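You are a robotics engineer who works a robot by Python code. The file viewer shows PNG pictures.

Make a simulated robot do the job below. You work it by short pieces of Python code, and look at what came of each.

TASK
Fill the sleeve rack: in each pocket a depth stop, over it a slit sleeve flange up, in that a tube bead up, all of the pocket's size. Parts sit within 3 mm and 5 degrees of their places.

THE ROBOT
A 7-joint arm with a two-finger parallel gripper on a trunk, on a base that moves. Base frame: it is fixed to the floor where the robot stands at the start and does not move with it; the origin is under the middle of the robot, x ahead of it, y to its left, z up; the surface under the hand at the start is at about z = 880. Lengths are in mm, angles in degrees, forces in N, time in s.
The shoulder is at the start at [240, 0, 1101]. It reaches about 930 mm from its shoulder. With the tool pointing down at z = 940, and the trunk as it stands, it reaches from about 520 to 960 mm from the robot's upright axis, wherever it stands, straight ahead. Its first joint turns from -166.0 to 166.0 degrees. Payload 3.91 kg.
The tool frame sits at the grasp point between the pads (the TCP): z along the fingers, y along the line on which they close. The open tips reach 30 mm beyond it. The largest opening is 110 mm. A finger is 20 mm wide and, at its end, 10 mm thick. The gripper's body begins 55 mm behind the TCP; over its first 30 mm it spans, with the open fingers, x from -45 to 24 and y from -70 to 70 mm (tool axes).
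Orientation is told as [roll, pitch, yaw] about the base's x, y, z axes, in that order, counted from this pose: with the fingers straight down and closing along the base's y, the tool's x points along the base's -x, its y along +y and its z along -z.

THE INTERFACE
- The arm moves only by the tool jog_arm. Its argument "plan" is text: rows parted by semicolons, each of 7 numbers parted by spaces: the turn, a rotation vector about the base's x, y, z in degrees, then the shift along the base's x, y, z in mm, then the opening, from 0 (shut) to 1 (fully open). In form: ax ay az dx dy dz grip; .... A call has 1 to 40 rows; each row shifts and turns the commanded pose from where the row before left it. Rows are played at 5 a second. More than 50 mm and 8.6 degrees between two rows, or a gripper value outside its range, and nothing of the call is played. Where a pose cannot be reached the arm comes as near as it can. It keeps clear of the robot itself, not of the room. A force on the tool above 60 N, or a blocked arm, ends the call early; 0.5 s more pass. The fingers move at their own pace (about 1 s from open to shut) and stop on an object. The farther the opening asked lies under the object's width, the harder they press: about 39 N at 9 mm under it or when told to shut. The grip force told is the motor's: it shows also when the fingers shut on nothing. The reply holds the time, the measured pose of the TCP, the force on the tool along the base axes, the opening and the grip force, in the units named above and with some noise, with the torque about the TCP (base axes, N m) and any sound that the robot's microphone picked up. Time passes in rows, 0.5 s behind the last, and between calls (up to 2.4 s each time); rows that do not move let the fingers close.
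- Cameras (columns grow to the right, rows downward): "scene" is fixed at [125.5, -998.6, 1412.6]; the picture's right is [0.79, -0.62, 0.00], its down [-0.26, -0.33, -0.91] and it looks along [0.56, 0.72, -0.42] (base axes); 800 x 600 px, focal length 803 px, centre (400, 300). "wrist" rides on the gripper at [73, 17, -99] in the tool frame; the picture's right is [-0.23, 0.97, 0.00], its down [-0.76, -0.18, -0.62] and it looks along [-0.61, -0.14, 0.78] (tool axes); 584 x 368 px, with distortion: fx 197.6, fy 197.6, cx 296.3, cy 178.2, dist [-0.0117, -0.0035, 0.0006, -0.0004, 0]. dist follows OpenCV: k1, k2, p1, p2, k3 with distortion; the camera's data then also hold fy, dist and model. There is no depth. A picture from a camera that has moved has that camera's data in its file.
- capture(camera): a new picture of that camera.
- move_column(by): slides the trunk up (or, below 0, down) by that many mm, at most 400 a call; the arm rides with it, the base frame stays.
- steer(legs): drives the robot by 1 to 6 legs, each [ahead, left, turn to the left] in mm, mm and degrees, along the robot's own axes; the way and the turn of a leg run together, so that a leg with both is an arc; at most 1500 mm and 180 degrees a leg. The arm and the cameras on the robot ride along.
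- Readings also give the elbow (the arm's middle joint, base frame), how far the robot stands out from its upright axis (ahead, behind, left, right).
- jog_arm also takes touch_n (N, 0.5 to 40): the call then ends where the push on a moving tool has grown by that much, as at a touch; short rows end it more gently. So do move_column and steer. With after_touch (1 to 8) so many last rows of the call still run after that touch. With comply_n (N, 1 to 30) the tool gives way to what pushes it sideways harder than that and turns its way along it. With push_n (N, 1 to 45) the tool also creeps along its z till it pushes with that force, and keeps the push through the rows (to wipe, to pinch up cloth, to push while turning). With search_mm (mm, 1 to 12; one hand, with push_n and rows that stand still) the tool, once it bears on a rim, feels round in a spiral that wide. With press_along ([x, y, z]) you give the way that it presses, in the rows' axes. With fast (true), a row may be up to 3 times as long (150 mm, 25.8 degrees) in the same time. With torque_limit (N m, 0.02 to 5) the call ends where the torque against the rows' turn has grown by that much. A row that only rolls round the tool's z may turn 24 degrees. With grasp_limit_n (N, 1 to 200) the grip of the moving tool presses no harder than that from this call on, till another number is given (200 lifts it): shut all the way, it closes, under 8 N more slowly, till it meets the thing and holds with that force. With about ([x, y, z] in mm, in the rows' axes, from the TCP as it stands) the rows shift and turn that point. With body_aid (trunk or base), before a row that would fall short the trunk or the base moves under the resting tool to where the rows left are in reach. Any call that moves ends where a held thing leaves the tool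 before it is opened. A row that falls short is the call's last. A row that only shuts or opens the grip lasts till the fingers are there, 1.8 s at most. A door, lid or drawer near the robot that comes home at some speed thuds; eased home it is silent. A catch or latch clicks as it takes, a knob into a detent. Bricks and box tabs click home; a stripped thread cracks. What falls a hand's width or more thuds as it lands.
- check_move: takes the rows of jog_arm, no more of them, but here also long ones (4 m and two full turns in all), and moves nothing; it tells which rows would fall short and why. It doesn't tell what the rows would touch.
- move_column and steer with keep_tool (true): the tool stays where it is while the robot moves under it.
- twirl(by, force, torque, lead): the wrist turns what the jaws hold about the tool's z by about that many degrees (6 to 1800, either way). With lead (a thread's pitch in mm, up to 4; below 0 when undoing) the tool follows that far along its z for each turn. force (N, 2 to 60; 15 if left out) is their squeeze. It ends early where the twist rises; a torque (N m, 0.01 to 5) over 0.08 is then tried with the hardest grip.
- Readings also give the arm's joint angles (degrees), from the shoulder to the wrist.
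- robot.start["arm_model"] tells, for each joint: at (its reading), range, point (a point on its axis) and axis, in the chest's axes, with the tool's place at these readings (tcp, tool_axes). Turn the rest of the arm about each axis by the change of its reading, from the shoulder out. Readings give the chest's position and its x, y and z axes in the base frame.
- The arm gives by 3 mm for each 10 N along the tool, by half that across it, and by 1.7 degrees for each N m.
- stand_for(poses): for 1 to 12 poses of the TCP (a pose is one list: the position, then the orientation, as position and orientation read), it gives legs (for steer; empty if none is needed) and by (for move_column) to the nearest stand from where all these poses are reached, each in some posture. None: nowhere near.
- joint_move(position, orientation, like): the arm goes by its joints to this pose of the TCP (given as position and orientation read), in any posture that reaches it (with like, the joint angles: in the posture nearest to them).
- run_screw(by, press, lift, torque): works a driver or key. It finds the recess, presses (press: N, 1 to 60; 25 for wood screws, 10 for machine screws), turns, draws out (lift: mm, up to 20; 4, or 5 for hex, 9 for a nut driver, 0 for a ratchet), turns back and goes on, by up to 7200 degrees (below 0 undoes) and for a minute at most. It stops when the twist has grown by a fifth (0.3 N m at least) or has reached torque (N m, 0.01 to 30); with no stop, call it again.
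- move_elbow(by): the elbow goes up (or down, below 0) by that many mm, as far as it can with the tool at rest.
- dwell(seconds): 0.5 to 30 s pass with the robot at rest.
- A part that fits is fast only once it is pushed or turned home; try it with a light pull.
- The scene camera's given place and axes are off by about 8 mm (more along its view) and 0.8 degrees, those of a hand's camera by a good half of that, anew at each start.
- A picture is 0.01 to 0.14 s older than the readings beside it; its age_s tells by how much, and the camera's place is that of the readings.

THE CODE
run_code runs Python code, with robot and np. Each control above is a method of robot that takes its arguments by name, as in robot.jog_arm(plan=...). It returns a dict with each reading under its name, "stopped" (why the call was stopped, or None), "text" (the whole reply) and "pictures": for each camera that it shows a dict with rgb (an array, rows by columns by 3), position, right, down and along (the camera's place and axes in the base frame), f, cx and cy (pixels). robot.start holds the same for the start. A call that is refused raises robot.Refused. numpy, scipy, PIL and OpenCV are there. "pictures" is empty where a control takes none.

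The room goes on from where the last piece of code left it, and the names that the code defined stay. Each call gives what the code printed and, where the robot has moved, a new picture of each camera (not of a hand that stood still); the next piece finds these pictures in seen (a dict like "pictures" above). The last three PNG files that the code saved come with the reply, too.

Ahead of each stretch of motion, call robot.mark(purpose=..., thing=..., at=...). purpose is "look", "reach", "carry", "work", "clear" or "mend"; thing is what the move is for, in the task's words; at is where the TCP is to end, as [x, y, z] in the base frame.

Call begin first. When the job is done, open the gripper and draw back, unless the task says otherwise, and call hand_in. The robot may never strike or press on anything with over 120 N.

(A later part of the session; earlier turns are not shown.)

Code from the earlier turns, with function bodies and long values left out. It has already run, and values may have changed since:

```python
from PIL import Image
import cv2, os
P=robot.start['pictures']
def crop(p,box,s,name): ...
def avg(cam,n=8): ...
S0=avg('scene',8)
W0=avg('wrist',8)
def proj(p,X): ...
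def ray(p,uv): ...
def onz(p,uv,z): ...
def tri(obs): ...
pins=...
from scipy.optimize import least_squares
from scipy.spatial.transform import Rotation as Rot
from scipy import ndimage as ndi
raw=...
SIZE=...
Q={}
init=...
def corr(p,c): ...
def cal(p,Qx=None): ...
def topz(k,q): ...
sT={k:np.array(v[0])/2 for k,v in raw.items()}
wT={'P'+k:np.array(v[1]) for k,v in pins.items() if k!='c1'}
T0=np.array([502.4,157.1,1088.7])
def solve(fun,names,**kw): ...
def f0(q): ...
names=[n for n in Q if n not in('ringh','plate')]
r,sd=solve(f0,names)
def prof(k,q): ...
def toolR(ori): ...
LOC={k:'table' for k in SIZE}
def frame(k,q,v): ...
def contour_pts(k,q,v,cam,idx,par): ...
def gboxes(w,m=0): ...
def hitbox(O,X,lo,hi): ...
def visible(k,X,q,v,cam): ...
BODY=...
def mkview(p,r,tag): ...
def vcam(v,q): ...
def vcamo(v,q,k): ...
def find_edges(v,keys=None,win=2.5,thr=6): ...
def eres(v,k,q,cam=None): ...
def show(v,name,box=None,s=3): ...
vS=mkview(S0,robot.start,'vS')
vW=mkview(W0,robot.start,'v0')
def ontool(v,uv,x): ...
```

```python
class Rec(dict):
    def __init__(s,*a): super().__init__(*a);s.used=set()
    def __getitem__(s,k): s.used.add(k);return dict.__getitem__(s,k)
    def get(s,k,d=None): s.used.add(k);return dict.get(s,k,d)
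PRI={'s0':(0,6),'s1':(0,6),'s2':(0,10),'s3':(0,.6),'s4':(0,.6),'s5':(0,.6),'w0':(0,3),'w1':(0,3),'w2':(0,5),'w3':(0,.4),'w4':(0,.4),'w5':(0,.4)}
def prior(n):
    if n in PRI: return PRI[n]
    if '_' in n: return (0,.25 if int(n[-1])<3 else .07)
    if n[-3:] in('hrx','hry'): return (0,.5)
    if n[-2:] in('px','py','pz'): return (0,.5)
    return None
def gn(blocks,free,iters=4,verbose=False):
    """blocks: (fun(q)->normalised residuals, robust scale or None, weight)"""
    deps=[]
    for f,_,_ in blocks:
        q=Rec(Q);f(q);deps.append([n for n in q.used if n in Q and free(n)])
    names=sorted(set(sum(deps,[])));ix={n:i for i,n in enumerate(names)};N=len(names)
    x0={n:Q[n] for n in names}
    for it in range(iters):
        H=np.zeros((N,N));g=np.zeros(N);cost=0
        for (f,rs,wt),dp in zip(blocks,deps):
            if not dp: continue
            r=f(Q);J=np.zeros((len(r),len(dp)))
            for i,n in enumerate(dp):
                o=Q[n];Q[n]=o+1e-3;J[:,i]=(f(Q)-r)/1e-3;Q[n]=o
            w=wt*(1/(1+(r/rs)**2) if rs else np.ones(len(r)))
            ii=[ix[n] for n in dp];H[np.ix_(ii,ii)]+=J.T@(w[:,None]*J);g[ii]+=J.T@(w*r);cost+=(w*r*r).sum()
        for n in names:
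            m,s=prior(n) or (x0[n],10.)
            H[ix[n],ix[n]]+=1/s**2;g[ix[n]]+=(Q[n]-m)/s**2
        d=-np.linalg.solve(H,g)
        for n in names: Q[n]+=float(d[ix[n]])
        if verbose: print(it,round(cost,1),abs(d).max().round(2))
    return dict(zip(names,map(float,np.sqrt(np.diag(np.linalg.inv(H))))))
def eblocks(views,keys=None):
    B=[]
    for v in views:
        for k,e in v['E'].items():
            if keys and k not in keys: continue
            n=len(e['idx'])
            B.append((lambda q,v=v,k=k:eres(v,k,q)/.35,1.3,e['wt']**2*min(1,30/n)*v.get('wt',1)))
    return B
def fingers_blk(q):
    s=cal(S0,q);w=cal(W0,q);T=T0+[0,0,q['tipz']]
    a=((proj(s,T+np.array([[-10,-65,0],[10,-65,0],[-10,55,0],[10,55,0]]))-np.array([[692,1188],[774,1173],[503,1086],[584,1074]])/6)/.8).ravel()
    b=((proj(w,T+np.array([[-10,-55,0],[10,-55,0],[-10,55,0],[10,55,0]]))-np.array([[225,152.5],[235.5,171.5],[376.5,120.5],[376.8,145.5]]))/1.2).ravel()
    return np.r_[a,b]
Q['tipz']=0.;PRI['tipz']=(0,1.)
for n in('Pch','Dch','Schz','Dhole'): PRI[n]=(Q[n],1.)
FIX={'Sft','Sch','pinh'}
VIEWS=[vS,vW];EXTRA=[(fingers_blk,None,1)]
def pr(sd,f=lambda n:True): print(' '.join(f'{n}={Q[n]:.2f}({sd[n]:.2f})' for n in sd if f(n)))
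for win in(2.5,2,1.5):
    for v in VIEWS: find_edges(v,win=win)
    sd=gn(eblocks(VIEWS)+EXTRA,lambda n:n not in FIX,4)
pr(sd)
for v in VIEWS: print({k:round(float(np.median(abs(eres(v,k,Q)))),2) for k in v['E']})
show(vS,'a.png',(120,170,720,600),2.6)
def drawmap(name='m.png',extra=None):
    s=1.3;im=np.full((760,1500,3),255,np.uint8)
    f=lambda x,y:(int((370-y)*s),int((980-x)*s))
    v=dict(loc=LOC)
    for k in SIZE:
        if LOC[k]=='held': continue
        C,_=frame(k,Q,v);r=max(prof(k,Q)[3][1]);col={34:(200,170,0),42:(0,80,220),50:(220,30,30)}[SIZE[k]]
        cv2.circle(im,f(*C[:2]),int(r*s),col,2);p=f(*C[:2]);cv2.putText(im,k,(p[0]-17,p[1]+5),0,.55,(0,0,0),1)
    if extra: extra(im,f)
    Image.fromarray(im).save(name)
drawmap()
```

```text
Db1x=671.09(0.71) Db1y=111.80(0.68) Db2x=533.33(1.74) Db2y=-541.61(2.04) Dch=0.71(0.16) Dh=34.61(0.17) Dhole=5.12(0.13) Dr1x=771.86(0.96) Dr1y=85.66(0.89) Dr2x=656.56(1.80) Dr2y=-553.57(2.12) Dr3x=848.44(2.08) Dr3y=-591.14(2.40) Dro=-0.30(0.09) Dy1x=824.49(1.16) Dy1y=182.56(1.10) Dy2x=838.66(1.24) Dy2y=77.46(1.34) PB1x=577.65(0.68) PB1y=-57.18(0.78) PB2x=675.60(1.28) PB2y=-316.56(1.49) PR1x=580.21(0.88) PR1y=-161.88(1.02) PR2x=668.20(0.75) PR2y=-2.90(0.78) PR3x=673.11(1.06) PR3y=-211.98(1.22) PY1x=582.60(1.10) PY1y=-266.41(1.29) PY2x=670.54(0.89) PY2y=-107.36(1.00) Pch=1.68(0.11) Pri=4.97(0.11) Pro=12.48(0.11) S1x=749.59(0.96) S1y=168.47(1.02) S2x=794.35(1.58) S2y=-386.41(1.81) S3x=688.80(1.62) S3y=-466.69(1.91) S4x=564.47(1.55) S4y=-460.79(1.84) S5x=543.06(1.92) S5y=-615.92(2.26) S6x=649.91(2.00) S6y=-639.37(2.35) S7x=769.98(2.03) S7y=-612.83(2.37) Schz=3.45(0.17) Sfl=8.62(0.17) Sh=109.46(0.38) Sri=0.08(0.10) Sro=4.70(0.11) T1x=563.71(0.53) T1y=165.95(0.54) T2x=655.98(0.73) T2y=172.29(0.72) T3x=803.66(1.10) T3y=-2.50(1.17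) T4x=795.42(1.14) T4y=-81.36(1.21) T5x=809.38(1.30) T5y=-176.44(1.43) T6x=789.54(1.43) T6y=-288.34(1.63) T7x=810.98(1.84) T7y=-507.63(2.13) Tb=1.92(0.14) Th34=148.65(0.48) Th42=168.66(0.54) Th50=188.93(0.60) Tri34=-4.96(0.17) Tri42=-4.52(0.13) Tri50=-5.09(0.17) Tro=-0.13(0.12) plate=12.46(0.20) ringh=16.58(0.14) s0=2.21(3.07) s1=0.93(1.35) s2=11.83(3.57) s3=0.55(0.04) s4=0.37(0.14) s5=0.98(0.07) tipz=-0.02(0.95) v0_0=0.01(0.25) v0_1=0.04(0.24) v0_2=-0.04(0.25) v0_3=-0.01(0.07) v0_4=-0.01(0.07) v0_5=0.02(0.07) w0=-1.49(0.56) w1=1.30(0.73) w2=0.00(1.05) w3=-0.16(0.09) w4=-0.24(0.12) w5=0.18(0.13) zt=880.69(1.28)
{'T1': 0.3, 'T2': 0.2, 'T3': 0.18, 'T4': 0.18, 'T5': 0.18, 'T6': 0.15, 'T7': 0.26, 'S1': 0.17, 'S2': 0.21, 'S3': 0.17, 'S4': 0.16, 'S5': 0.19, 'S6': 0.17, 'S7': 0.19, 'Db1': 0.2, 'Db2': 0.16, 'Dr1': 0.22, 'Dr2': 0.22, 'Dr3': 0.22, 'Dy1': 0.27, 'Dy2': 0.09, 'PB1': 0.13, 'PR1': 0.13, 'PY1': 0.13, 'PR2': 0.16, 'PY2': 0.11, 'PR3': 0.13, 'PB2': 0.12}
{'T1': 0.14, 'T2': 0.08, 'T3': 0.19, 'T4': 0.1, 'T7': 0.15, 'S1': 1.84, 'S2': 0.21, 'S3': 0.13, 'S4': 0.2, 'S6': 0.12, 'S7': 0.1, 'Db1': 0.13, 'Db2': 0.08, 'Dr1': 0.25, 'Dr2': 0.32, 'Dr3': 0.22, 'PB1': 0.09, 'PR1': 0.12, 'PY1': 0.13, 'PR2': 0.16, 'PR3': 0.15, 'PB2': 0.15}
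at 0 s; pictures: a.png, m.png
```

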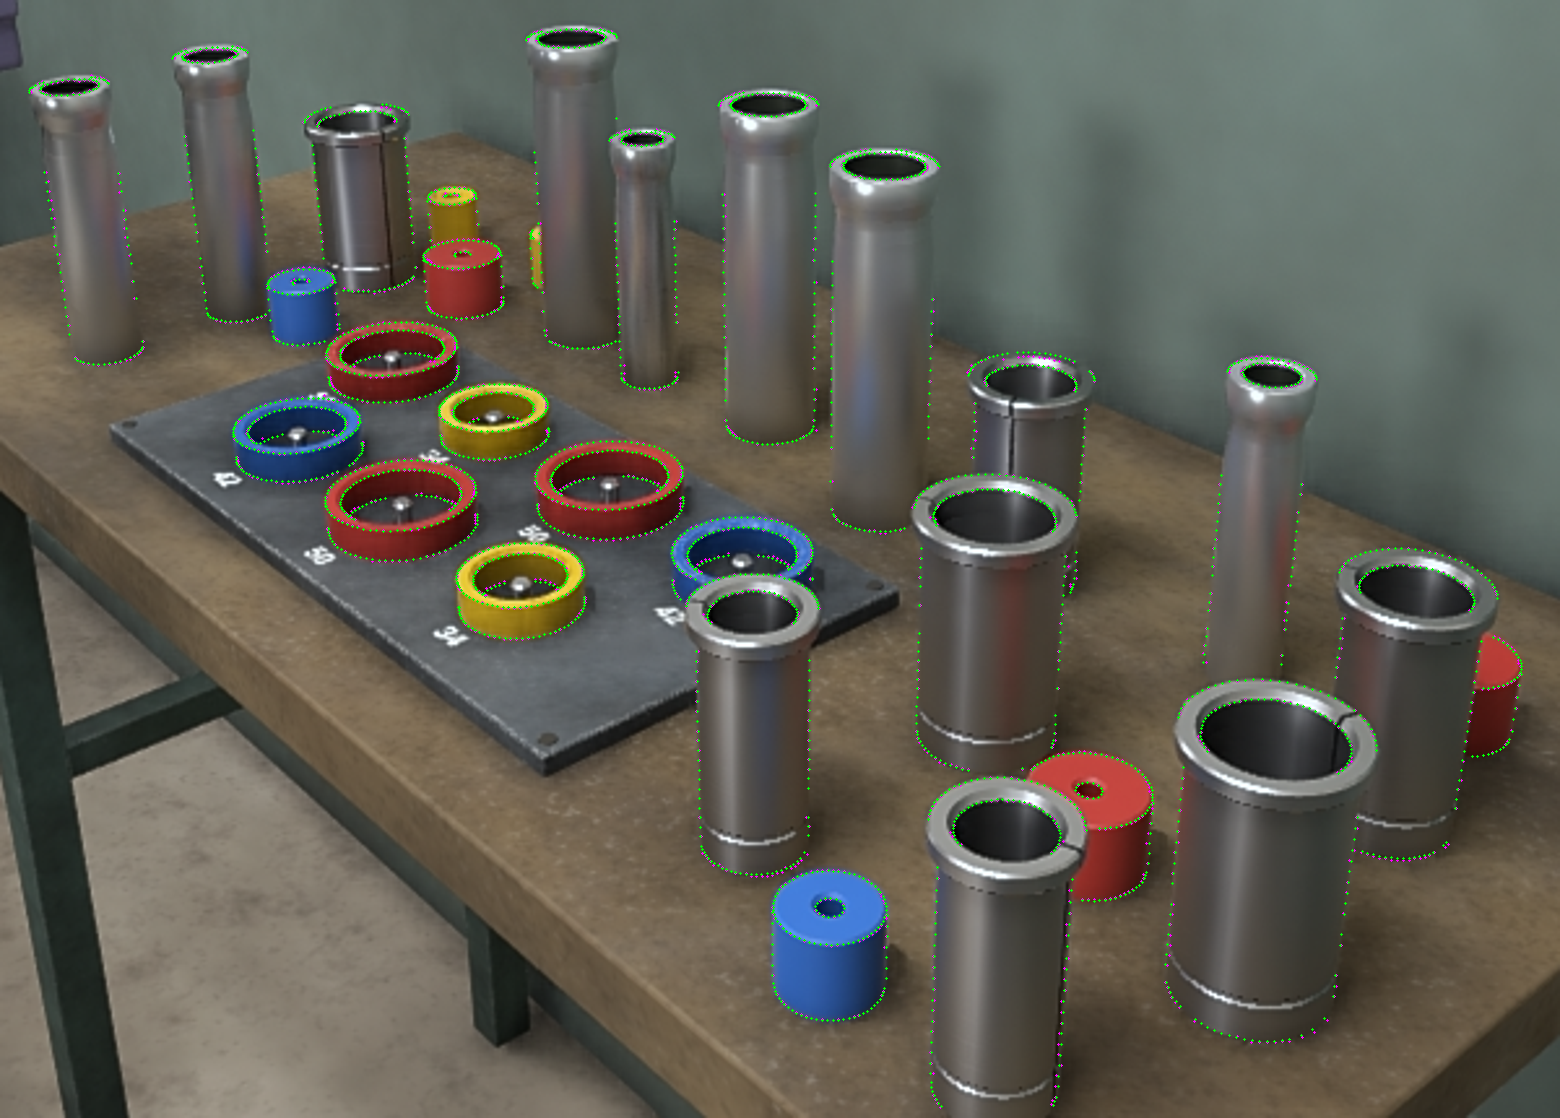

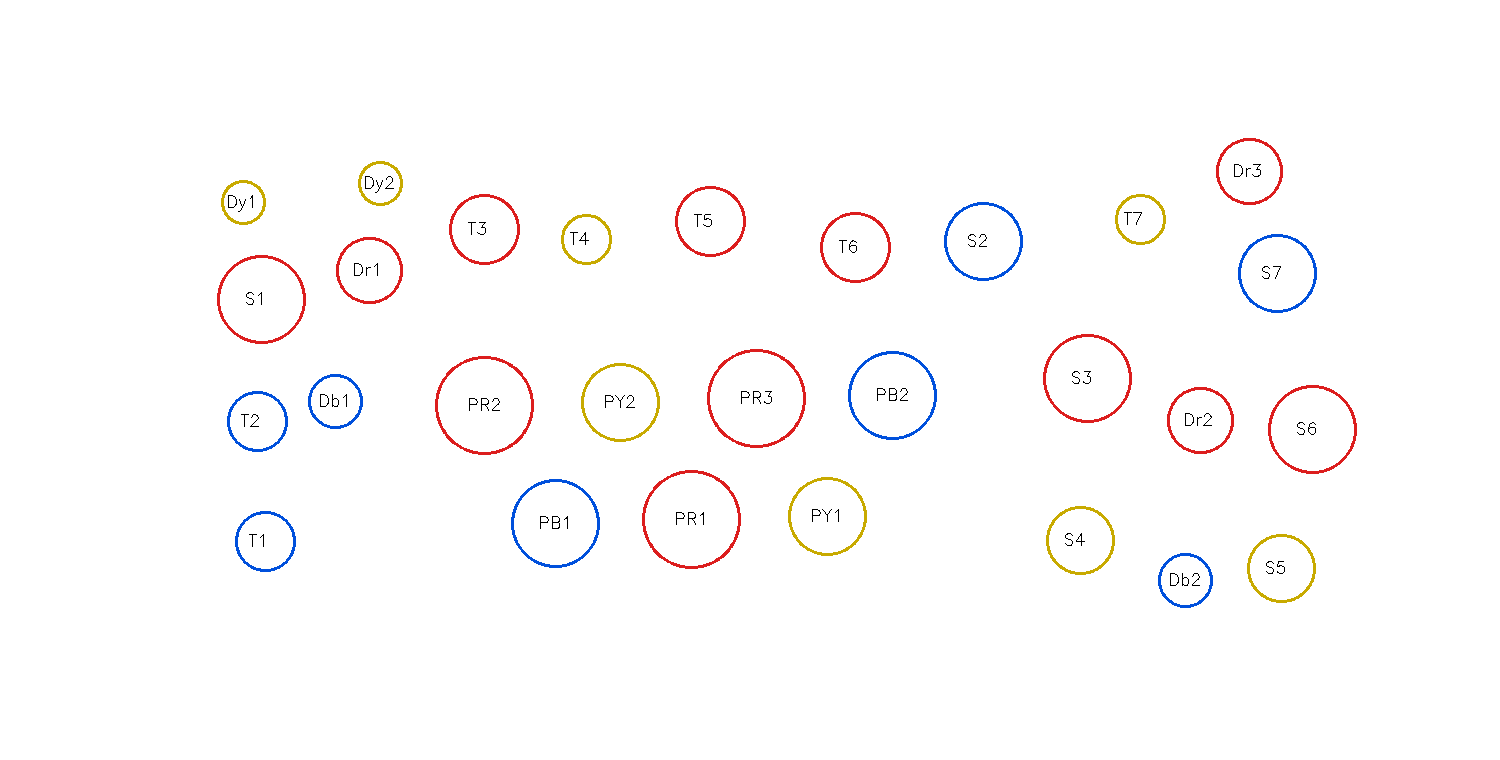

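```python
def boxpts(lo,hi,st=4):
    g=[np.linspace(a,b,max(2,int((b-a)/st)+1)) for a,b in zip(lo,hi)]
    P_=np.stack(np.meshgrid(*g,indexing='ij'),-1).reshape(-1,3)
    return P_[(np.isclose(P_,lo)|np.isclose(P_,hi)).any(1)]
def cylpts(r,z0,z1,st=6):
    a=np.linspace(0,2*np.pi,40,endpoint=False)
    return np.array([(r*np.cos(t),r*np.sin(t),z) for t in a for z in np.linspace(z0,z1,int((z1-z0)/st)+2)])
Mc=np.array([[-.23,.97,0],[-.76,-.18,-.62],[-.61,-.14,.78]])
CAMP=np.vstack([np.array([73,17,-99])+boxpts((-15,-14,-28),(15,14,2))@Mc]+[np.linspace((35,8,-128),(80,18,-112),12)+o for o in [(0,4,0),(0,-4,0),(0,0,4)]])
BODYP=np.vstack([boxpts((-25,-56,-105),(25,56,-55)),boxpts((-45,-35,-100),(-24,35,-58)),cylpts(36,-120,-100),cylpts(41,-170,-120),cylpts(55,-245,-165,12),CAMP])
_hp={}
def handpts(w):
    w=round(w)
    if w not in _hp:
        h=w/2;F=np.vstack([boxpts((-10,h,2),(10,h+10,30)),boxpts((-10,h,-42),(10,h+15,2)),boxpts((-13,h,-70),(13,h+16,-42))])
        _hp[w]=np.vstack([F,F*[1,-1,1],BODYP])
    return _hp[w]
def obst(loc,skip=()):
    O=[]
    for k,l in loc.items():
        if k in skip or l in('held',None): continue
        C,_=frame(k,Q,dict(loc=loc));h,_,_,(zo,ro),_=prof(k,Q)
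        if k[0]=='S': O+=[(k,C[0],C[1],ro[1],C[2],C[2]+h),(k,C[0],C[1],max(ro),C[2]+h-8,C[2]+h)]
        else: O.append((k,C[0],C[1],max(ro),C[2],C[2]+h))
    return O
def cdist(Pw,O,down=False):
    best=(999,None);c=Pw[:,:2].mean(0);rad=np.hypot(*(Pw[:,:2]-c).T).max()
    for k,x,y,r,z0,z1 in O:
        if np.hypot(c[0]-x,c[1]-y)-rad-r>min(best[0],80): continue
        dr=np.hypot(Pw[:,0]-x,Pw[:,1]-y)-r;dz=Pw[:,2]-z1
        if not down: dz=np.maximum(dz,z0-Pw[:,2])
        d=np.where((dr>0)&(dz>0),np.hypot(dr,dz),np.maximum(dr,dz)).min()
        if d<best[0]: best=(round(float(d),1),k)
    return best
def Rof(yaw,tilt=0): return toolR([0,tilt,yaw])
def clear(pos,yaw,w,O,tilt=0): return cdist(np.array(pos)+handpts(w)@Rof(yaw,tilt).T,O,True)
for k in SIZE:
    if k[0]!='D': continue
    O=obst(LOC,[k]);print(k,' '.join(f"{y}:{clear([Q[k+'x'],Q[k+'y'],930],y,SIZE[k]+16,O)[0]:.0f}" for y in range(-90,200,10)))
for k in SIZE:
    if k[0]!='P': continue
    O=obst(LOC,[k]);print(k,' '.join(f"{y}:{clear([Q[k+'x'],Q[k+'y'],942],y,SIZE[k]+16,O)[0]:.0f}" for y in range(-90,200,10)))
s=cal(S0)
for uv in [(54,283),(298,221),(657,600),(800,496),(800,427),(400,600)]: print(uv,onz(s,uv,880))
print(onz(cal(W0),(450,92),0),onz(cal(W0),(580,64),0))
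poses=[[824,183,929,0,0,10],[848,-591,929,0,0,10],[824,183,1120,0,0,10],[848,-591,1080,0,0,10],[580,-162,942,0,0,0],[583,-266,942,0,0,0],[580,-162,1320,0,0,0],[533,-542,929,0,0,90],[650,-640,980,0,0,0],[564,166,1030,0,0,0]]
print(robot.stand_for(poses=poses))
```

```text
Db1 -90:-8 -80:-16 -70:-16 -60:-16 -50:-16 -40:-12 -30:-5 -20:-13 -10:-22 0:-18 10:-17 20:-17 30:-19 40:-21 50:-11 60:-15 70:-16 80:-11 90:-7 100:-6 110:-6 120:-8 130:-12 140:-17 150:-13 160:-13 170:-22 180:-18 190:-17
Db2 -90:4 -80:4 -70:3 -60:-1 -50:-2 -40:-2 -30:-5 -20:-5 -10:-5 0:-5 10:-5 20:-5 30:-5 40:-5 50:0 60:9 70:16 80:14 90:10 100:5 110:4 120:6 130:0 140:0 150:-5 160:-5 170:-5 180:-5 190:-5
Dr1 -90:7 -80:7 -70:10 -60:16 -50:16 -40:11 -30:2 -20:-5 -10:-5 0:-5 10:-4 20:-4 30:-5 40:-5 50:-5 60:-2 70:-2 80:-1 90:4 100:-5 110:-21 120:-25 130:-26 140:-14 150:-2 160:-5 170:-5 180:-5 190:-4
Dr2 -90:7 -80:5 -70:-0 -60:-2 -50:-2 -40:-5 -30:-5 -20:-5 -10:-4 0:-4 10:-5 20:-5 30:-5 40:2 50:9 60:13 70:14 80:13 90:8 100:3 110:2 120:4 130:-1 140:-5 150:-5 160:-5 170:-4 180:-4 190:-5
Dr3 -90:-5 -80:-5 -70:-7 -60:-11 -50:-11 -40:-11 -30:1 -20:12 -10:14 0:11 10:14 20:16 30:16 40:13 50:11 60:3 70:-5 80:-5 90:-5 100:-5 110:-4 120:-5 130:-5 140:-5 150:-2 160:-2 170:-1 180:4 190:6
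Dy1 -90:-5 -80:-5 -70:-5 -60:-5 -50:-5 -40:-5 -30:-1 -20:7 -10:13 0:16 10:18 20:17 30:13 40:8 50:0 60:-5 70:-5 80:-5 90:-5 100:-5 110:-5 120:-5 130:-5 140:-5 150:-2 160:-2 170:-2 180:-2 190:-2
Dy2 -90:7 -80:4 -70:4 -60:3 -50:-1 -40:1 -30:4 -20:4 -10:2 0:-1 10:2 20:9 30:18 40:14 50:1 60:-13 70:-26 80:-26 90:-26 100:-11 110:2 120:3 130:-1 140:1 150:4 160:4 170:2 180:-1 190:2
PB1 -90:31 -80:28 -70:28 -60:29 -50:28 -40:28 -30:30 -20:28 -10:27 0:28 10:27 20:27 30:29 40:33 50:36 60:37 70:36 80:34 90:31 100:28 110:28 120:29 130:28 140:28 150:30 160:28 170:27 180:28 190:27
PR1 -90:27 -80:31 -70:32 -60:33 -50:32 -40:32 -30:31 -20:28 -10:27 0:28 10:27 20:28 30:28 40:25 50:24 60:25 70:24 80:24 90:27 100:31 110:32 120:33 130:32 140:32 150:31 160:28 170:27 180:28 190:27
PY1 -90:34 -80:32 -70:32 -60:33 -50:32 -40:32 -30:33 -20:31 -10:31 0:32 10:31 20:31 30:32 40:35 50:36 60:37 70:36 80:36 90:34 100:32 110:32 120:33 130:32 140:32 150:33 160:31 170:31 180:32 190:31
PR2 -90:32 -80:29 -70:28 -60:29 -50:28 -40:28 -30:31 -20:32 -10:31 0:32 10:31 20:31 30:34 40:38 50:44 60:48 70:42 80:36 90:32 100:29 110:28 120:29 130:28 140:28 150:31 160:32 170:17 180:6 190:5
PY2 -90:34 -80:32 -70:32 -60:33 -50:32 -40:32 -30:33 -20:31 -10:31 0:32 10:31 20:31 30:32 40:35 50:36 60:37 70:36 80:36 90:34 100:32 110:32 120:33 130:32 140:32 150:27 160:24 170:25 180:25 190:20
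PR3 -90:27 -80:31 -70:32 -60:33 -50:32 -40:32 -30:31 -20:28 -10:27 0:28 10:27 20:27 30:28 40:25 50:24 60:25 70:24 80:24 90:27 100:31 110:32 120:33 130:30 140:16 150:8 160:9 170:8 180:16 190:14
PB2 -90:31 -80:34 -70:34 -60:30 -50:29 -40:32 -30:30 -20:28 -10:27 0:28 10:27 20:27 30:29 40:32 50:34 60:35 70:31 80:29 90:31 100:34 110:34 120:30 130:29 140:32 150:30 160:28 170:27 180:12 190:-6
(54, 283) [460.22 375.29 880.  ]
(298, 221) [958.5  386.44 880.  ]
(657, 600) [ 636.68 -711.74  880.  ]
(800, 496) [ 871.57 -719.65  880.  ]
(800, 427) [ 996.72 -656.23  880.  ]
(400, 600) [ 463.73 -569.28  880.  ]
[951.97 977.73   0.  ] [ 943.08 1683.43    0.  ]
{'stopped': None, 'text': 'legs: None\nby: None', 'legs': None, 'by': None, 'pictures': {}}
at 0 s; pictures: scene, wrist
```

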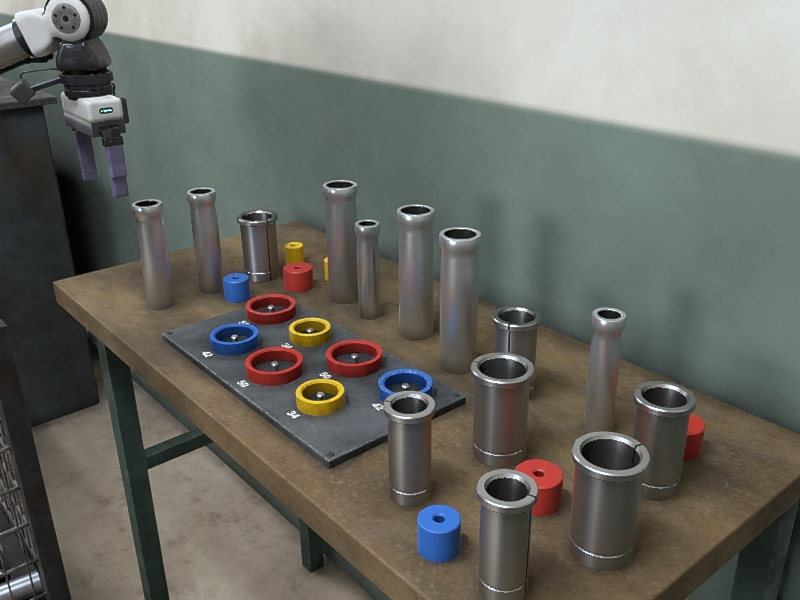

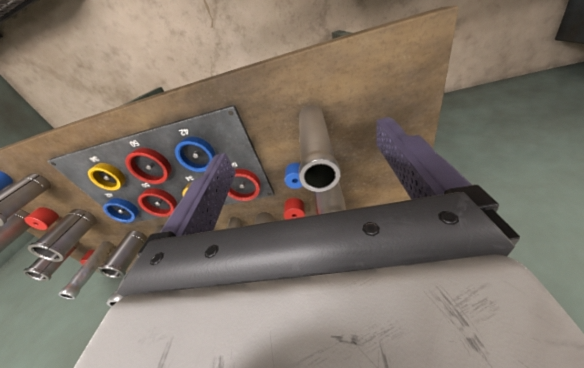

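```python
AM=robot.start['arm_model'];AP=np.array(AM['point']);AA=np.array(AM['axis']);AA/=np.linalg.norm(AA,axis=1,keepdims=True);A0=np.array(AM['at']);AR=np.array(AM['range'])
def rodr(a,t):
    K=np.array([[0,-a[2],a[1]],[a[2],0,-a[0]],[-a[1],a[0],0]]);return np.eye(3)+np.sin(t)*K+(1-np.cos(t))*K@K
def fk(j,chest):
    R=np.eye(3);t=np.zeros(3);pts=[]
    for i in range(7):
        pts.append(R@AP[i]+t+chest)
        Ri=rodr(AA[i],np.radians(j[i]-A0[i]));t=R@(AP[i]-Ri@AP[i])+t;R=R@Ri
    return R@np.array(AM['tcp'])+t+chest,R@np.array(AM['tool_axes']).T,np.array(pts)
def ik(pos,R,chest,j0,w=.02):
    def f(j):
        p,M,_=fk(j,chest);return np.r_[p-pos,np.degrees(Rot.from_matrix(M@R.T).as_rotvec())*3,(j-j0)*w]
    r=least_squares(f,np.clip(j0,AR[:,0]+2.1,AR[:,1]-2.1),bounds=(AR[:,0]+2,AR[:,1]-2))
    return r.x,np.linalg.norm(r.fun[:6])
tests=[[824,183,930,10],[824,183,1060,10],[839,77,930,32],[772,86,930,-50],[848,-591,930,20],[848,-591,1060,20],[580,-162,942,0],[583,-266,942,0],[580,-162,1185,0],[583,-266,1145,0],[533,-542,930,72],[657,-554,930,70],[650,-640,980,0],[770,-613,1110,0],[564,166,1030,0],[811,-508,1150,0],[804,-2,1190,0],[668,-3,1190,0],[578,-57,942,0]]
for ch in [(140,-210,1101),(180,-210,1101),(180,-210,1160),(210,-210,1130)]:
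    print(ch)
    for t in tests:
        j,e=ik(np.array(t[:3]),Rof(t[3]),np.array(ch),A0)
        print('  ',t,round(e,1),j.round(0),fk(j,np.array(ch))[2][3].round(0))
print(robot.stand_for(poses=[t[:3]+[0,0,t[3]] for t in [tests[i] for i in (0,1,3,4,5,6,7,8,9,10,13,15)]])['text'])
```

```text
(140, -210, 1101)
   [824, 183, 930, 10] 27.8 [-60.  94.  91.  54.  90.  87. 170.] [ 451.   83. 1124.]
   [824, 183, 1060, 10] 36.4 [-59. 101.  82.  50.  90.  98. 170.] [ 453.   73. 1176.]
   [839, 77, 930, 32] 0.0 [-54.  91.  86.  58.  91.  94. 145.] [ 478.   62. 1110.]
   [772, 86, 930, -50] 106.8 [-68. 122. 121. 105.  97.  48. 170.] [ 388.   70. 1277.]
   [848, -591, 930, 20] 0.1 [ 19.  92.  87.  25.  92.  93. 115.] [ 567. -363. 1116.]
   [848, -591, 1060, 20] 8.1 [ 26. 103.  86.  11.  91. 101. 122.] [ 539. -396. 1182.]
   [580, -162, 942, 0] 0.0 [-75.  90.  82. 134.  84.  96. 121.] [ 368.  128. 1109.]
   [583, -266, 942, 0] 0.0 [-57.  92.  83. 133.  83.  94. 104.] [ 463.   74. 1119.]
   [580, -162, 1185, 0] 0.0 [-75. 115.  57. 115.  52. 106. 128.] [ 348.   90. 1272.]
   [583, -266, 1145, 0] 0.0 [-62. 119.  63. 119.  52.  97. 114.] [ 413.   47. 1288.]
   [533, -542, 930, 72] 0.0 [ -9.  94.  87. 115.  85.  91.   2.] [ 600. -187. 1126.]
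   [657, -554, 930, 70] 0.0 [-8. 91. 86. 94. 88. 93. 23.] [ 601. -197. 1112.]
   [650, -640, 980, 0] 0.0 [ 7. 96. 85. 79. 85. 96. 94.] [ 591. -285. 1143.]
   [770, -613, 1110, 0] 0.1 [ 16. 106.  83.  41.  84. 107. 121.] [ 561. -338. 1207.]
   [564, 166, 1030, 0] 16.8 [-97.  87.  67. 102.  89. 113. 170.] [ 231.  152. 1095.]
   [811, -508, 1150, 0] 0.0 [  4. 110.  81.  45.  81. 110. 128.] [ 574. -266. 1228.]
   [804, -2, 1190, 0] 0.0 [-51. 113.  77.  56.  77. 113. 170.] [ 475.   23. 1247.]
   [668, -3, 1190, 0] 0.0 [-75. 111.  65.  90.  67. 113. 156.] [ 357.  102. 1242.]
   [578, -57, 942, 0] 0.0 [-88.  89.  82. 129.  86.  97. 139.] [ 284.  149. 1099.]
(180, -210, 1101)
   [824, 183, 930, 10] 18.0 [-66.  93.  90.  62.  90.  90. 170.] [ 458.  104. 1121.]
   [824, 183, 1060, 10] 25.4 [-64. 100.  79.  57.  90. 101. 170.] [ 465.   93. 1170.]
   [839, 77, 930, 32] 0.0 [-62.  91.  85.  70.  91.  94. 140.] [ 479.   92. 1108.]
   [772, 86, 930, -50] 102.5 [-73. 122. 117. 111.  98.  51. 170.] [ 400.   82. 1278.]
   [848, -591, 930, 20] 0.0 [  9.  92.  87.  49.  91.  94. 102.] [ 629. -304. 1113.]
   [848, -591, 1060, 20] 0.1 [ 14. 102.  84.  38.  87. 103. 106.] [ 612. -330. 1181.]
   [580, -162, 942, 0] 0.0 [-79.  90.  81. 141.  83.  95. 118.] [ 380.  137. 1109.]
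   [583, -266, 942, 0] 0.0 [-60.  93.  82. 140.  82.  93.  99.] [ 491.   83. 1125.]
   [580, -162, 1185, 0] 0.0 [-81. 115.  53. 120.  48. 105. 126.] [ 356.   98. 1275.]
   [583, -266, 1145, 0] 0.0 [-67. 121.  59. 125.  48.  94. 112.] [ 423.   55. 1302.]
   [533, -542, 930, 72] 0.0 [ -8.  95.  87. 120.  84.  90.  -5.] [ 640. -196. 1133.]
   [657, -554, 930, 70] 0.0 [ -8.  92.  87. 101.  87.  93.  17.] [ 641. -193. 1115.]
   [650, -640, 980, 0] 0.0 [ 6. 97. 85. 86. 84. 96. 87.] [ 632. -281. 1146.]
   [770, -613, 1110, 0] 0.0 [ 10. 107.  82.  56.  80. 106. 111.] [ 611. -305. 1210.]
   [564, 166, 1030, 0] 18.2 [-103.   87.   67.  108.   87.  113.  170.] [ 233.  149. 1094.]
   [811, -508, 1150, 0] 0.0 [ -3. 110.  80.  60.  77. 109. 119.] [ 616. -229. 1233.]
   [804, -2, 1190, 0] 0.0 [-59. 112.  73.  68.  74. 113. 164.] [ 479.   55. 1246.]
   [668, -3, 1190, 0] 0.0 [-81. 110.  62.  97.  64. 113. 154.] [ 362.  113. 1240.]
   [578, -57, 942, 0] 0.0 [-94.  88.  81. 135.  85.  98. 139.] [ 287.  152. 1096.]
(180, -210, 1160)
   [824, 183, 930, 10] 17.3 [-66.  90.  95.  62.  90.  84. 170.] [ 459.  104. 1160.]
   [824, 183, 1060, 10] 20.9 [-65.  97.  83.  60.  90.  97. 170.] [ 460.  100. 1206.]
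   [839, 77, 930, 32] 0.0 [-62.  86.  88.  70.  94.  90. 140.] [ 478.   92. 1136.]
   [772, 86, 930, -50] 90.6 [-67. 122. 130. 109. 100.  40. 170.] [ 430.   71. 1332.]
   [848, -591, 930, 20] 0.0 [  9.  87.  88.  49.  94.  89. 102.] [ 629. -303. 1141.]
   [848, -591, 1060, 20] 0.0 [ 11.  97.  85.  45.  88.  99. 103.] [ 623. -313. 1210.]
   [580, -162, 942, 0] 0.0 [-80.  84.  90. 141.  94.  94. 119.] [ 377.  136. 1122.]
   [583, -266, 942, 0] 0.0 [-60.  83.  90. 141.  94.  95.  99.] [ 489.   82. 1118.]
   [580, -162, 1185, 0] 0.0 [-81. 110.  58. 128.  54. 101. 124.] [ 362.  113. 1302.]
   [583, -266, 1145, 0] 0.0 [-65. 115.  65. 131.  55.  91. 108.] [ 444.   67. 1324.]
   [533, -542, 930, 72] 0.0 [ -8.  77.  87. 121.  99.  99.  -4.] [ 633. -198. 1084.]
   [657, -554, 930, 70] 0.0 [ -8.  81.  86. 101.  98.  95.  18.] [ 638. -194. 1108.]
   [650, -640, 980, 0] 0.0 [ 5. 90. 87. 88. 90. 93. 87.] [ 635. -279. 1163.]
   [770, -613, 1110, 0] 0.0 [  8. 102.  83.  62.  82. 102. 109.] [ 624. -291. 1239.]
   [564, 166, 1030, 0] 19.5 [-106.   87.   77.  111.   90.  104.  170.] [ 216.  146. 1149.]
   [811, -508, 1150, 0] 0.0 [ -6. 105.  81.  67.  79. 104. 116.] [ 627. -211. 1261.]
   [804, -2, 1190, 0] 0.0 [-61. 106.  74.  76.  78. 109. 161.] [ 474.   75. 1269.]
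   [668, -3, 1190, 0] 0.0 [-82. 104.  65. 104.  70. 110. 151.] [ 360.  129. 1259.]
   [578, -57, 942, 0] 0.0 [-95.  85.  90. 136.  94.  94. 139.] [ 282.  150. 1127.]
(210, -210, 1130)
   [824, 183, 930, 10] 11.6 [-71.  91.  91.  68.  90.  88. 170.] [ 461.  119. 1138.]
   [824, 183, 1060, 10] 16.2 [-69.  97.  79.  65.  90. 102. 170.] [ 468.  111. 1181.]
   [839, 77, 930, 32] 0.0 [-68.  88.  87.  79.  93.  93. 137.] [ 479.  110. 1119.]
   [772, 86, 930, -50] 93.8 [-75. 122. 120. 115. 100.  48. 170.] [ 422.   86. 1306.]
   [848, -591, 930, 20] 0.0 [ 5. 89. 87. 60. 92. 92. 95.] [ 665. -279. 1125.]
   [848, -591, 1060, 20] 0.0 [  8. 100.  84.  54.  85. 100.  97.] [ 656. -292. 1196.]
   [580, -162, 942, 0] 5.8 [-83.  89.  86. 145.  86.  93. 117.] [ 392.  142. 1129.]
   [583, -266, 942, 0] 3.0 [-61.  90.  86. 145.  86.  93.  96.] [ 516.   87. 1130.]
   [580, -162, 1185, 0] 0.0 [-85. 113.  51. 128.  47. 102. 124.] [ 364.  110. 1289.]
   [583, -266, 1145, 0] 0.0 [-70. 120.  58. 132.  48.  90. 109.] [ 440.   66. 1325.]
   [533, -542, 930, 72] 0.0 [ -6.  86.  87. 124.  92.  95. -10.] [ 671. -209. 1107.]
   [657, -554, 930, 70] 0.0 [ -8.  86.  87. 106.  92.  94.  12.] [ 671. -193. 1110.]
   [650, -640, 980, 0] 0.0 [ 6. 94. 86. 92. 86. 94. 82.] [ 664. -280. 1156.]
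   [770, -613, 1110, 0] 0.0 [  6. 105.  82.  67.  79. 103. 104.] [ 651. -283. 1228.]
   [564, 166, 1030, 0] 21.2 [-107.   83.   69.  113.   90.  113.  170.] [ 234.  142. 1100.]
   [811, -508, 1150, 0] 0.0 [ -7. 109.  80.  72.  75. 105. 112.] [ 650. -201. 1252.]
   [804, -2, 1190, 0] 0.0 [-65. 108.  70.  80.  74. 112. 159.] [ 482.   83. 1254.]
   [668, -3, 1190, 0] 0.0 [-85. 105.  60. 106.  66. 113. 151.] [ 368.  129. 1241.]
   [578, -57, 942, 0] 0.0 [-100.   86.   85.  141.   89.   96.  139.] [ 284.  150. 1109.]
legs: [[75.0, -225.0, 0.0]]
by: 0.0
at 0 s; pictures: scene, wrist
```

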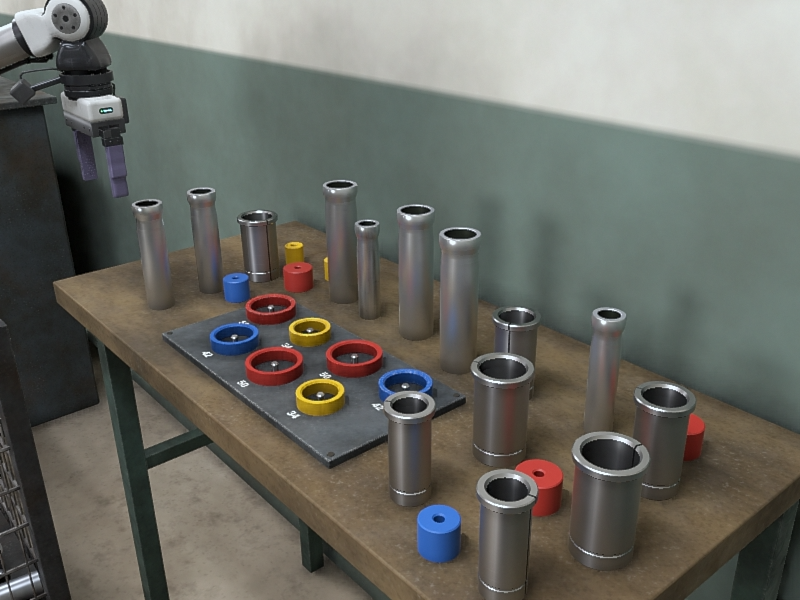

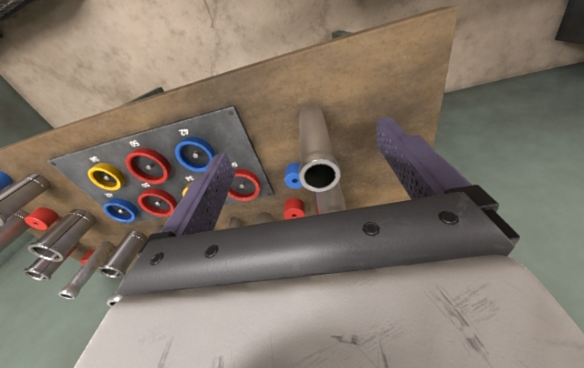

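```python
for k in ['Db1','Dr1']:
    O=obst(LOC,[k,'Dy2','Dy1']+(['Db1'] if k=='Dr1' else []))
    for tilt in(-30,-25,-20,-15,-10,0,10,15,20,25,30):
        out=[]
        for y in range(-10,200,10):
            R=Rof(y,tilt);pos=np.array([Q[k+'x'],Q[k+'y'],908])-R[:,2]*23
            c=clear(pos,y,SIZE[k]+16,O,tilt);out.append(f'{y}:{c[0]:.0f}')
        print(k,tilt,' '.join(out))
print(Rof(0,20)[:,2])
im=np.array(Image.fromarray(S0['rgb']).crop((0,0,160,220)).resize((960,1320),Image.BICUBIC))
def drawbox(im,v,lo,hi,box,s,col=(0,255,0)):
    c=cal(v['p']);Pn=np.array([[x,y,z] for x in(lo[0],hi[0]) for y in(lo[1],hi[1]) for z in(lo[2],hi[2])],float)
    uv=((proj(c,v['pos']+Pn@v['R'].T)-box[:2])*s).astype(int)
    for i in range(8):
        for b in(1,2,4):
            if not i&b: cv2.line(im,tuple(map(int,uv[i])),tuple(map(int,uv[i|b])),col,1)
drawbox(im,vS,(-25,-56,-105),(25,56,-55),(0,0),6);drawbox(im,vS,(-45,-35,-100),(-24,35,-58),(0,0),6,(255,255,0))
for u in proj(cal(S0),vS['pos']+CAMP@vS['R'].T)*6: cv2.circle(im,(int(u[0]),int(u[1])),1,(255,0,0),-1)
for u in proj(cal(S0),vS['pos']+np.vstack([cylpts(36,-120,-100,30),cylpts(41,-170,-120,60)])@vS['R'].T)*6: cv2.circle(im,(int(u[0]),int(u[1])),1,(0,255,255),-1)
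Image.fromarray(im).save('a.png')
```

```text
Db1 -30 -10:-22 0:-18 10:-8 20:-3 30:-1 40:-0 50:4 60:10 70:17 80:22 90:26 100:23 110:19 120:6 130:-2 140:-8 150:-8 160:-10 170:-20 180:-20 190:-13
Db1 -25 -10:-22 0:-18 10:-14 20:-5 30:-1 40:-0 50:4 60:10 70:17 80:22 90:26 100:23 110:19 120:11 130:7 140:-2 150:-2 160:-10 170:-17 180:-14 190:-7
Db1 -20 -10:-22 0:-18 10:-17 20:-12 30:-2 40:0 50:4 60:8 70:14 80:20 90:23 100:21 110:14 120:9 130:7 140:4 150:-1 160:-10 170:-13 180:-8 190:-13
Db1 -15 -10:-23 0:-18 10:-17 20:-16 30:-9 40:-1 50:-2 60:1 70:6 80:12 90:15 100:16 110:10 120:7 130:7 140:4 150:-1 160:-8 170:-8 180:-11 190:-17
Db1 -10 -10:-22 0:-18 10:-17 20:-17 30:-16 40:-7 50:-6 60:-6 70:-2 80:4 90:7 100:9 110:7 120:7 130:3 140:-3 150:-7 160:-6 170:-9 180:-17 190:-17
Db1 0 -10:-22 0:-18 10:-17 20:-17 30:-19 40:-21 50:-11 60:-15 70:-16 80:-11 90:-7 100:-6 110:-6 120:-8 130:-12 140:-17 150:-13 160:-13 170:-22 180:-18 190:-17
Db1 10 -10:-9 0:-17 10:-17 20:-17 30:-19 40:-23 50:-21 60:-22 70:-23 80:-22 90:-22 100:-21 110:-23 120:-22 130:-22 140:-21 150:-22 160:-22 170:-22 180:-18 190:-17
Db1 15 -10:-8 0:-11 10:-17 20:-17 30:-19 40:-23 50:-21 60:-22 70:-23 80:-22 90:-22 100:-21 110:-22 120:-22 130:-22 140:-22 150:-22 160:-22 170:-22 180:-18 190:-17
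Db1 20 -10:-13 0:-11 10:-16 20:-17 30:-19 40:-23 50:-20 60:-21 70:-23 80:-22 90:-22 100:-22 110:-23 120:-22 130:-22 140:-22 150:-22 160:-22 170:-22 180:-18 190:-17
Db1 25 -10:-17 0:-14 10:-21 20:-19 30:-19 40:-23 50:-21 60:-22 70:-22 80:-22 90:-22 100:-22 110:-22 120:-22 130:-22 140:-22 150:-23 160:-21 170:-22 180:-18 190:-14
Db1 30 -10:-20 0:-20 10:-26 20:-24 30:-23 40:-23 50:-24 60:-27 70:-22 80:-22 90:-22 100:-22 110:-22 120:-22 130:-22 140:-22 150:-22 160:-22 170:-22 180:-18 190:-8
Dr1 -30 -10:-12 0:-6 10:-2 20:5 30:8 40:5 50:-2 60:-11 70:-23 80:-26 90:-24 100:-26 110:-26 120:-26 130:-25 140:-26 150:-22 160:-11 170:-2 180:5 190:5
Dr1 -25 -10:-12 0:-7 10:-3 20:1 30:8 40:5 50:-2 60:-11 70:-23 80:-22 90:-25 100:-24 110:-26 120:-24 130:-26 140:-22 150:-22 160:-11 170:-2 180:5 190:1
Dr1 -20 -10:-12 0:-7 10:-3 20:-1 30:3 40:5 50:-2 60:-11 70:-21 80:-13 90:-20 100:-23 110:-26 120:-24 130:-20 140:-13 150:-21 160:-11 170:-2 180:3 190:-1
Dr1 -15 -10:-12 0:-7 10:-4 20:-2 30:-0 40:5 50:-2 60:-11 70:-12 80:-7 90:-11 100:-13 110:-25 120:-27 130:-23 140:-7 150:-12 160:-11 170:-2 180:-0 190:-2
Dr1 -10 -10:-10 0:-7 10:-4 20:-3 30:-2 40:-0 50:-2 60:-6 70:-2 80:3 90:0 100:-10 110:-25 120:-25 130:-25 140:-10 150:-2 160:-6 170:-2 180:-2 190:-3
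Dr1 0 -10:-4 0:-4 10:-4 20:-4 30:-4 40:-4 50:-4 60:-1 70:-1 80:-1 90:4 100:-5 110:-21 120:-25 130:-26 140:-14 150:-1 160:-4 170:-4 180:-4 190:-4
Dr1 10 -10:-2 0:-2 10:-3 20:-4 30:-7 40:-10 50:-10 60:-10 70:-10 80:-10 90:-9 100:-6 110:-10 120:-11 130:-11 140:-12 150:-10 160:-10 170:-10 180:-7 190:-4
Dr1 15 -10:-2 0:-0 10:-2 20:-4 30:-7 40:-12 50:-13 60:-13 70:-16 80:-16 90:-15 100:-13 110:-13 120:-15 130:-16 140:-16 150:-13 160:-13 170:-12 180:-7 190:-4
Dr1 20 -10:-2 0:3 10:-1 20:-3 30:-7 40:-12 50:-17 60:-17 70:-19 80:-21 90:-21 100:-18 110:-18 120:-21 130:-21 140:-20 150:-17 160:-17 170:-12 180:-7 190:-3
Dr1 25 -10:-2 0:5 10:1 20:-3 30:-7 40:-12 50:-19 60:-22 70:-19 80:-28 90:-26 100:-24 110:-24 120:-26 130:-28 140:-20 150:-22 160:-19 170:-12 180:-7 190:-3
Dr1 30 -10:-2 0:5 10:5 20:-2 30:-6 40:-12 50:-19 60:-27 70:-24 80:-31 90:-31 100:-30 110:-30 120:-31 130:-32 140:-24 150:-27 160:-19 170:-12 180:-6 190:-2
[-0.34  0.   -0.94]
at 0 s; pictures: a.png
```

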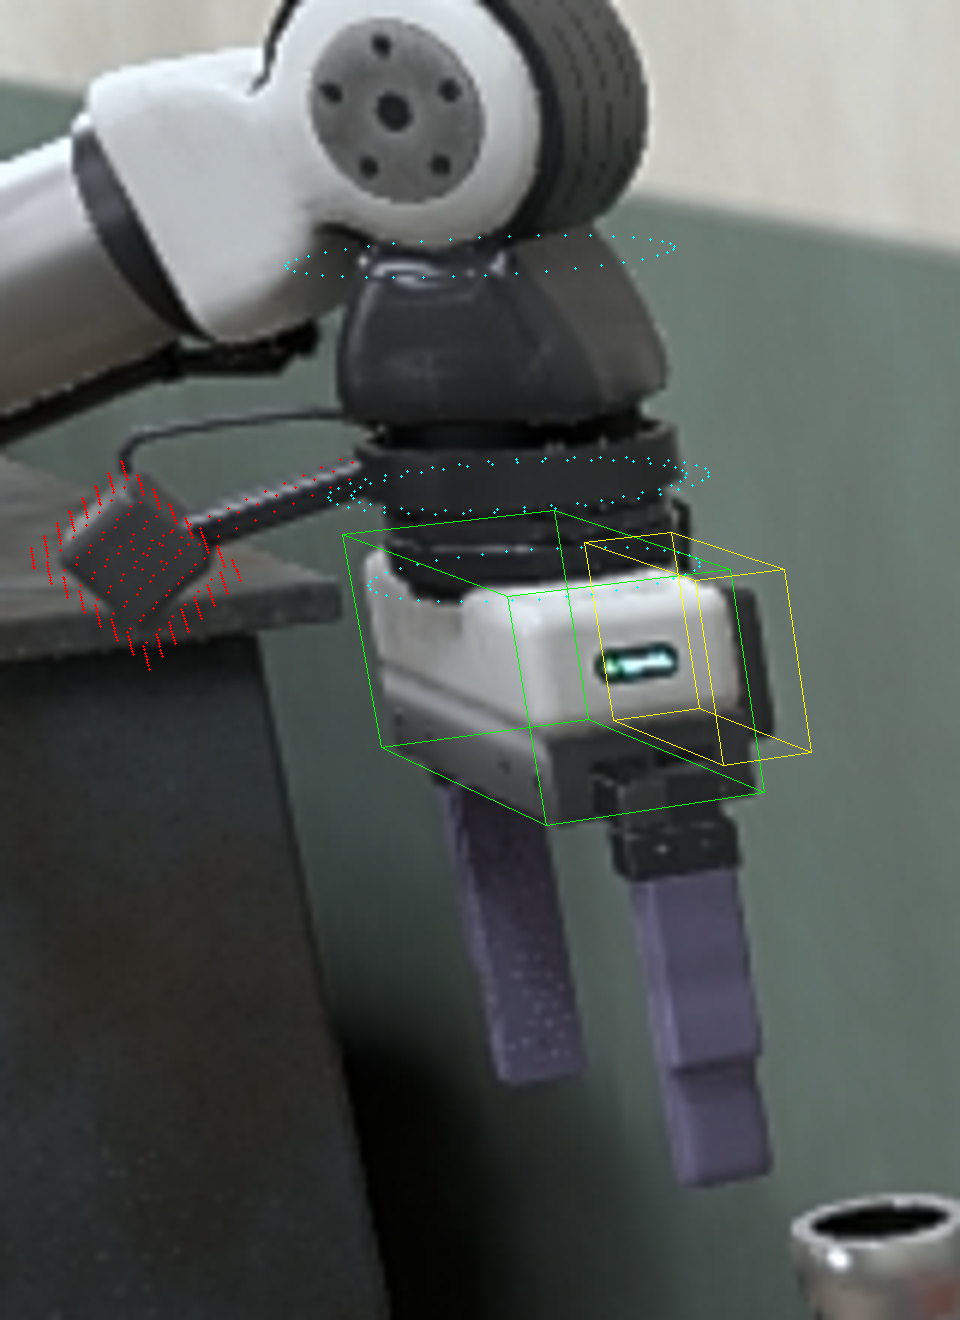

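```python
robot.mark(purpose='reach',thing='depth stop 42',at=[542,-43,1169])
r=robot.move_column(by=50);print(r['text'])
r=robot.steer(legs=[[40,-200,0]]);print(r['text'])
CUR=r
```

```text
t: 1.2
position: [503.8, 157.7, 1168.2]
orientation: [0.0, 0.0, 0.1]
force: [0.7, -0.1, 0.1]
torque: [-0.02, 0.0, -0.01]
grip_width: 110.0
finger_force: 0.1
joint angles: [-96.3, 100.3, 55.0, 128.3, 58.7, 109.4, 139.2]
elbow: [230.2, 353.3, 1235.3]
trunk travel left (down, up): [-666.0, 16.0]
robot x, y, heading: [0.6, -2.9, -0.2]
stands out: [554.0, 340.0, 426.0, 340.0]
chest position: [140.4, -0.2, 1152.0]
chest axes: [[1.0, 0.0, -0.0003], [0.0, 1.0, -0.0001], [0.0003, 0.0001, 1.0]]
t: 3.7
position: [542.2, -40.9, 1167.1]
orientation: [0.0, 0.0, 0.1]
force: [0.2, 1.0, 1.4]
torque: [0.01, 0.01, -0.03]
grip_width: 110.0
finger_force: 0.1
joint angles: [-96.3, 100.4, 54.9, 128.2, 58.6, 109.4, 139.2]
elbow: [269.5, 152.8, 1235.7]
trunk travel left (down, up): [-666.0, 16.0]
robot x, y, heading: [39.0, -194.9, 0.1]
stands out: [554.0, 340.0, 425.0, 340.0]
chest position: [179.5, -196.8, 1150.8]
chest axes: [[1.0, -0.0001, -0.0001], [0.0001, 1.0, 0.0003], [0.0001, -0.0003, 1.0]]
at 4 s; pictures: scene, wrist
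```

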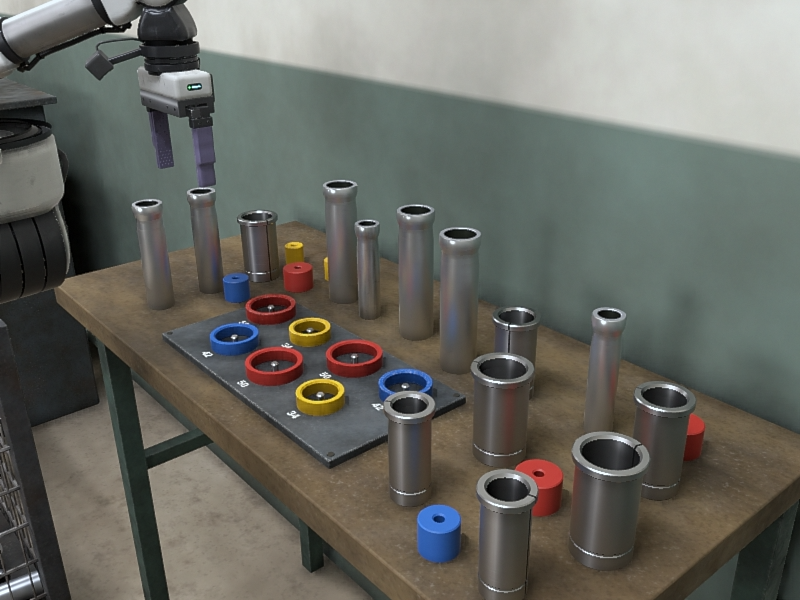

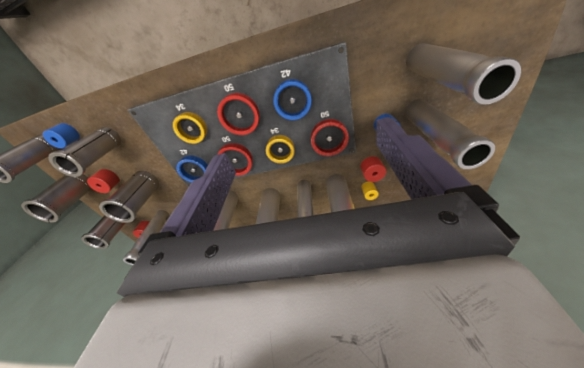

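```python
for i in range(6):
    r=robot.capture(camera='wrist');p=r['pictures']['wrist'];print(p['position'],p['right']*100,p['along']*100,p['age_s'])
print(seen['wrist']['position'],W0['position'],P['wrist']['position'])
R0=toolR(robot.start['orientation']);print(R0.T@(W0['position']-robot.start['position']),R0.T@W0['right']*100,R0.T@W0['down']*100,R0.T@W0['along']*100)
R0=toolR(CUR['orientation']);print(R0.T@(p['position']-CUR['position']),R0.T@p['right']*100,R0.T@p['down']*100,R0.T@p['along']*100)
```

```text
[ 468.5  -23.4 1267.4] [22.61 97.41 -0.02] [ 60.72 -14.1  -78.2 ] 0.095
[ 468.5  -23.4 1267.4] [22.61 97.41 -0.02] [ 60.72 -14.1  -78.2 ] 0.095
[ 468.5  -23.4 1267.4] [22.61 97.41 -0.02] [ 60.72 -14.1  -78.2 ] 0.095
[ 468.5  -23.4 1267.4] [22.61 97.41 -0.02] [ 60.72 -14.1  -78.2 ] 0.095
[ 468.5  -23.4 1267.4] [22.61 97.41 -0.02] [ 60.72 -14.1  -78.2 ] 0.095
[ 468.5  -23.4 1267.4] [22.61 97.41 -0.02] [ 60.72 -14.1  -78.2 ] 0.095
[ 468.5  -23.4 1267.4] [ 428.6  173.8 1216. ] [ 428.6  173.8 1216. ]
[ 73.77  16.83 -97.3 ] [-22.75  97.38   0.04] [-76.13 -17.76 -62.36] [-60.73 -14.22  78.17]
[  73.67   17.63 -100.3 ] [-22.78  97.37   0.02] [-76.14 -17.81 -62.34] [-60.7  -14.21  78.2 ]
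at 4 s; pictures: none, as the robot has not moved
```

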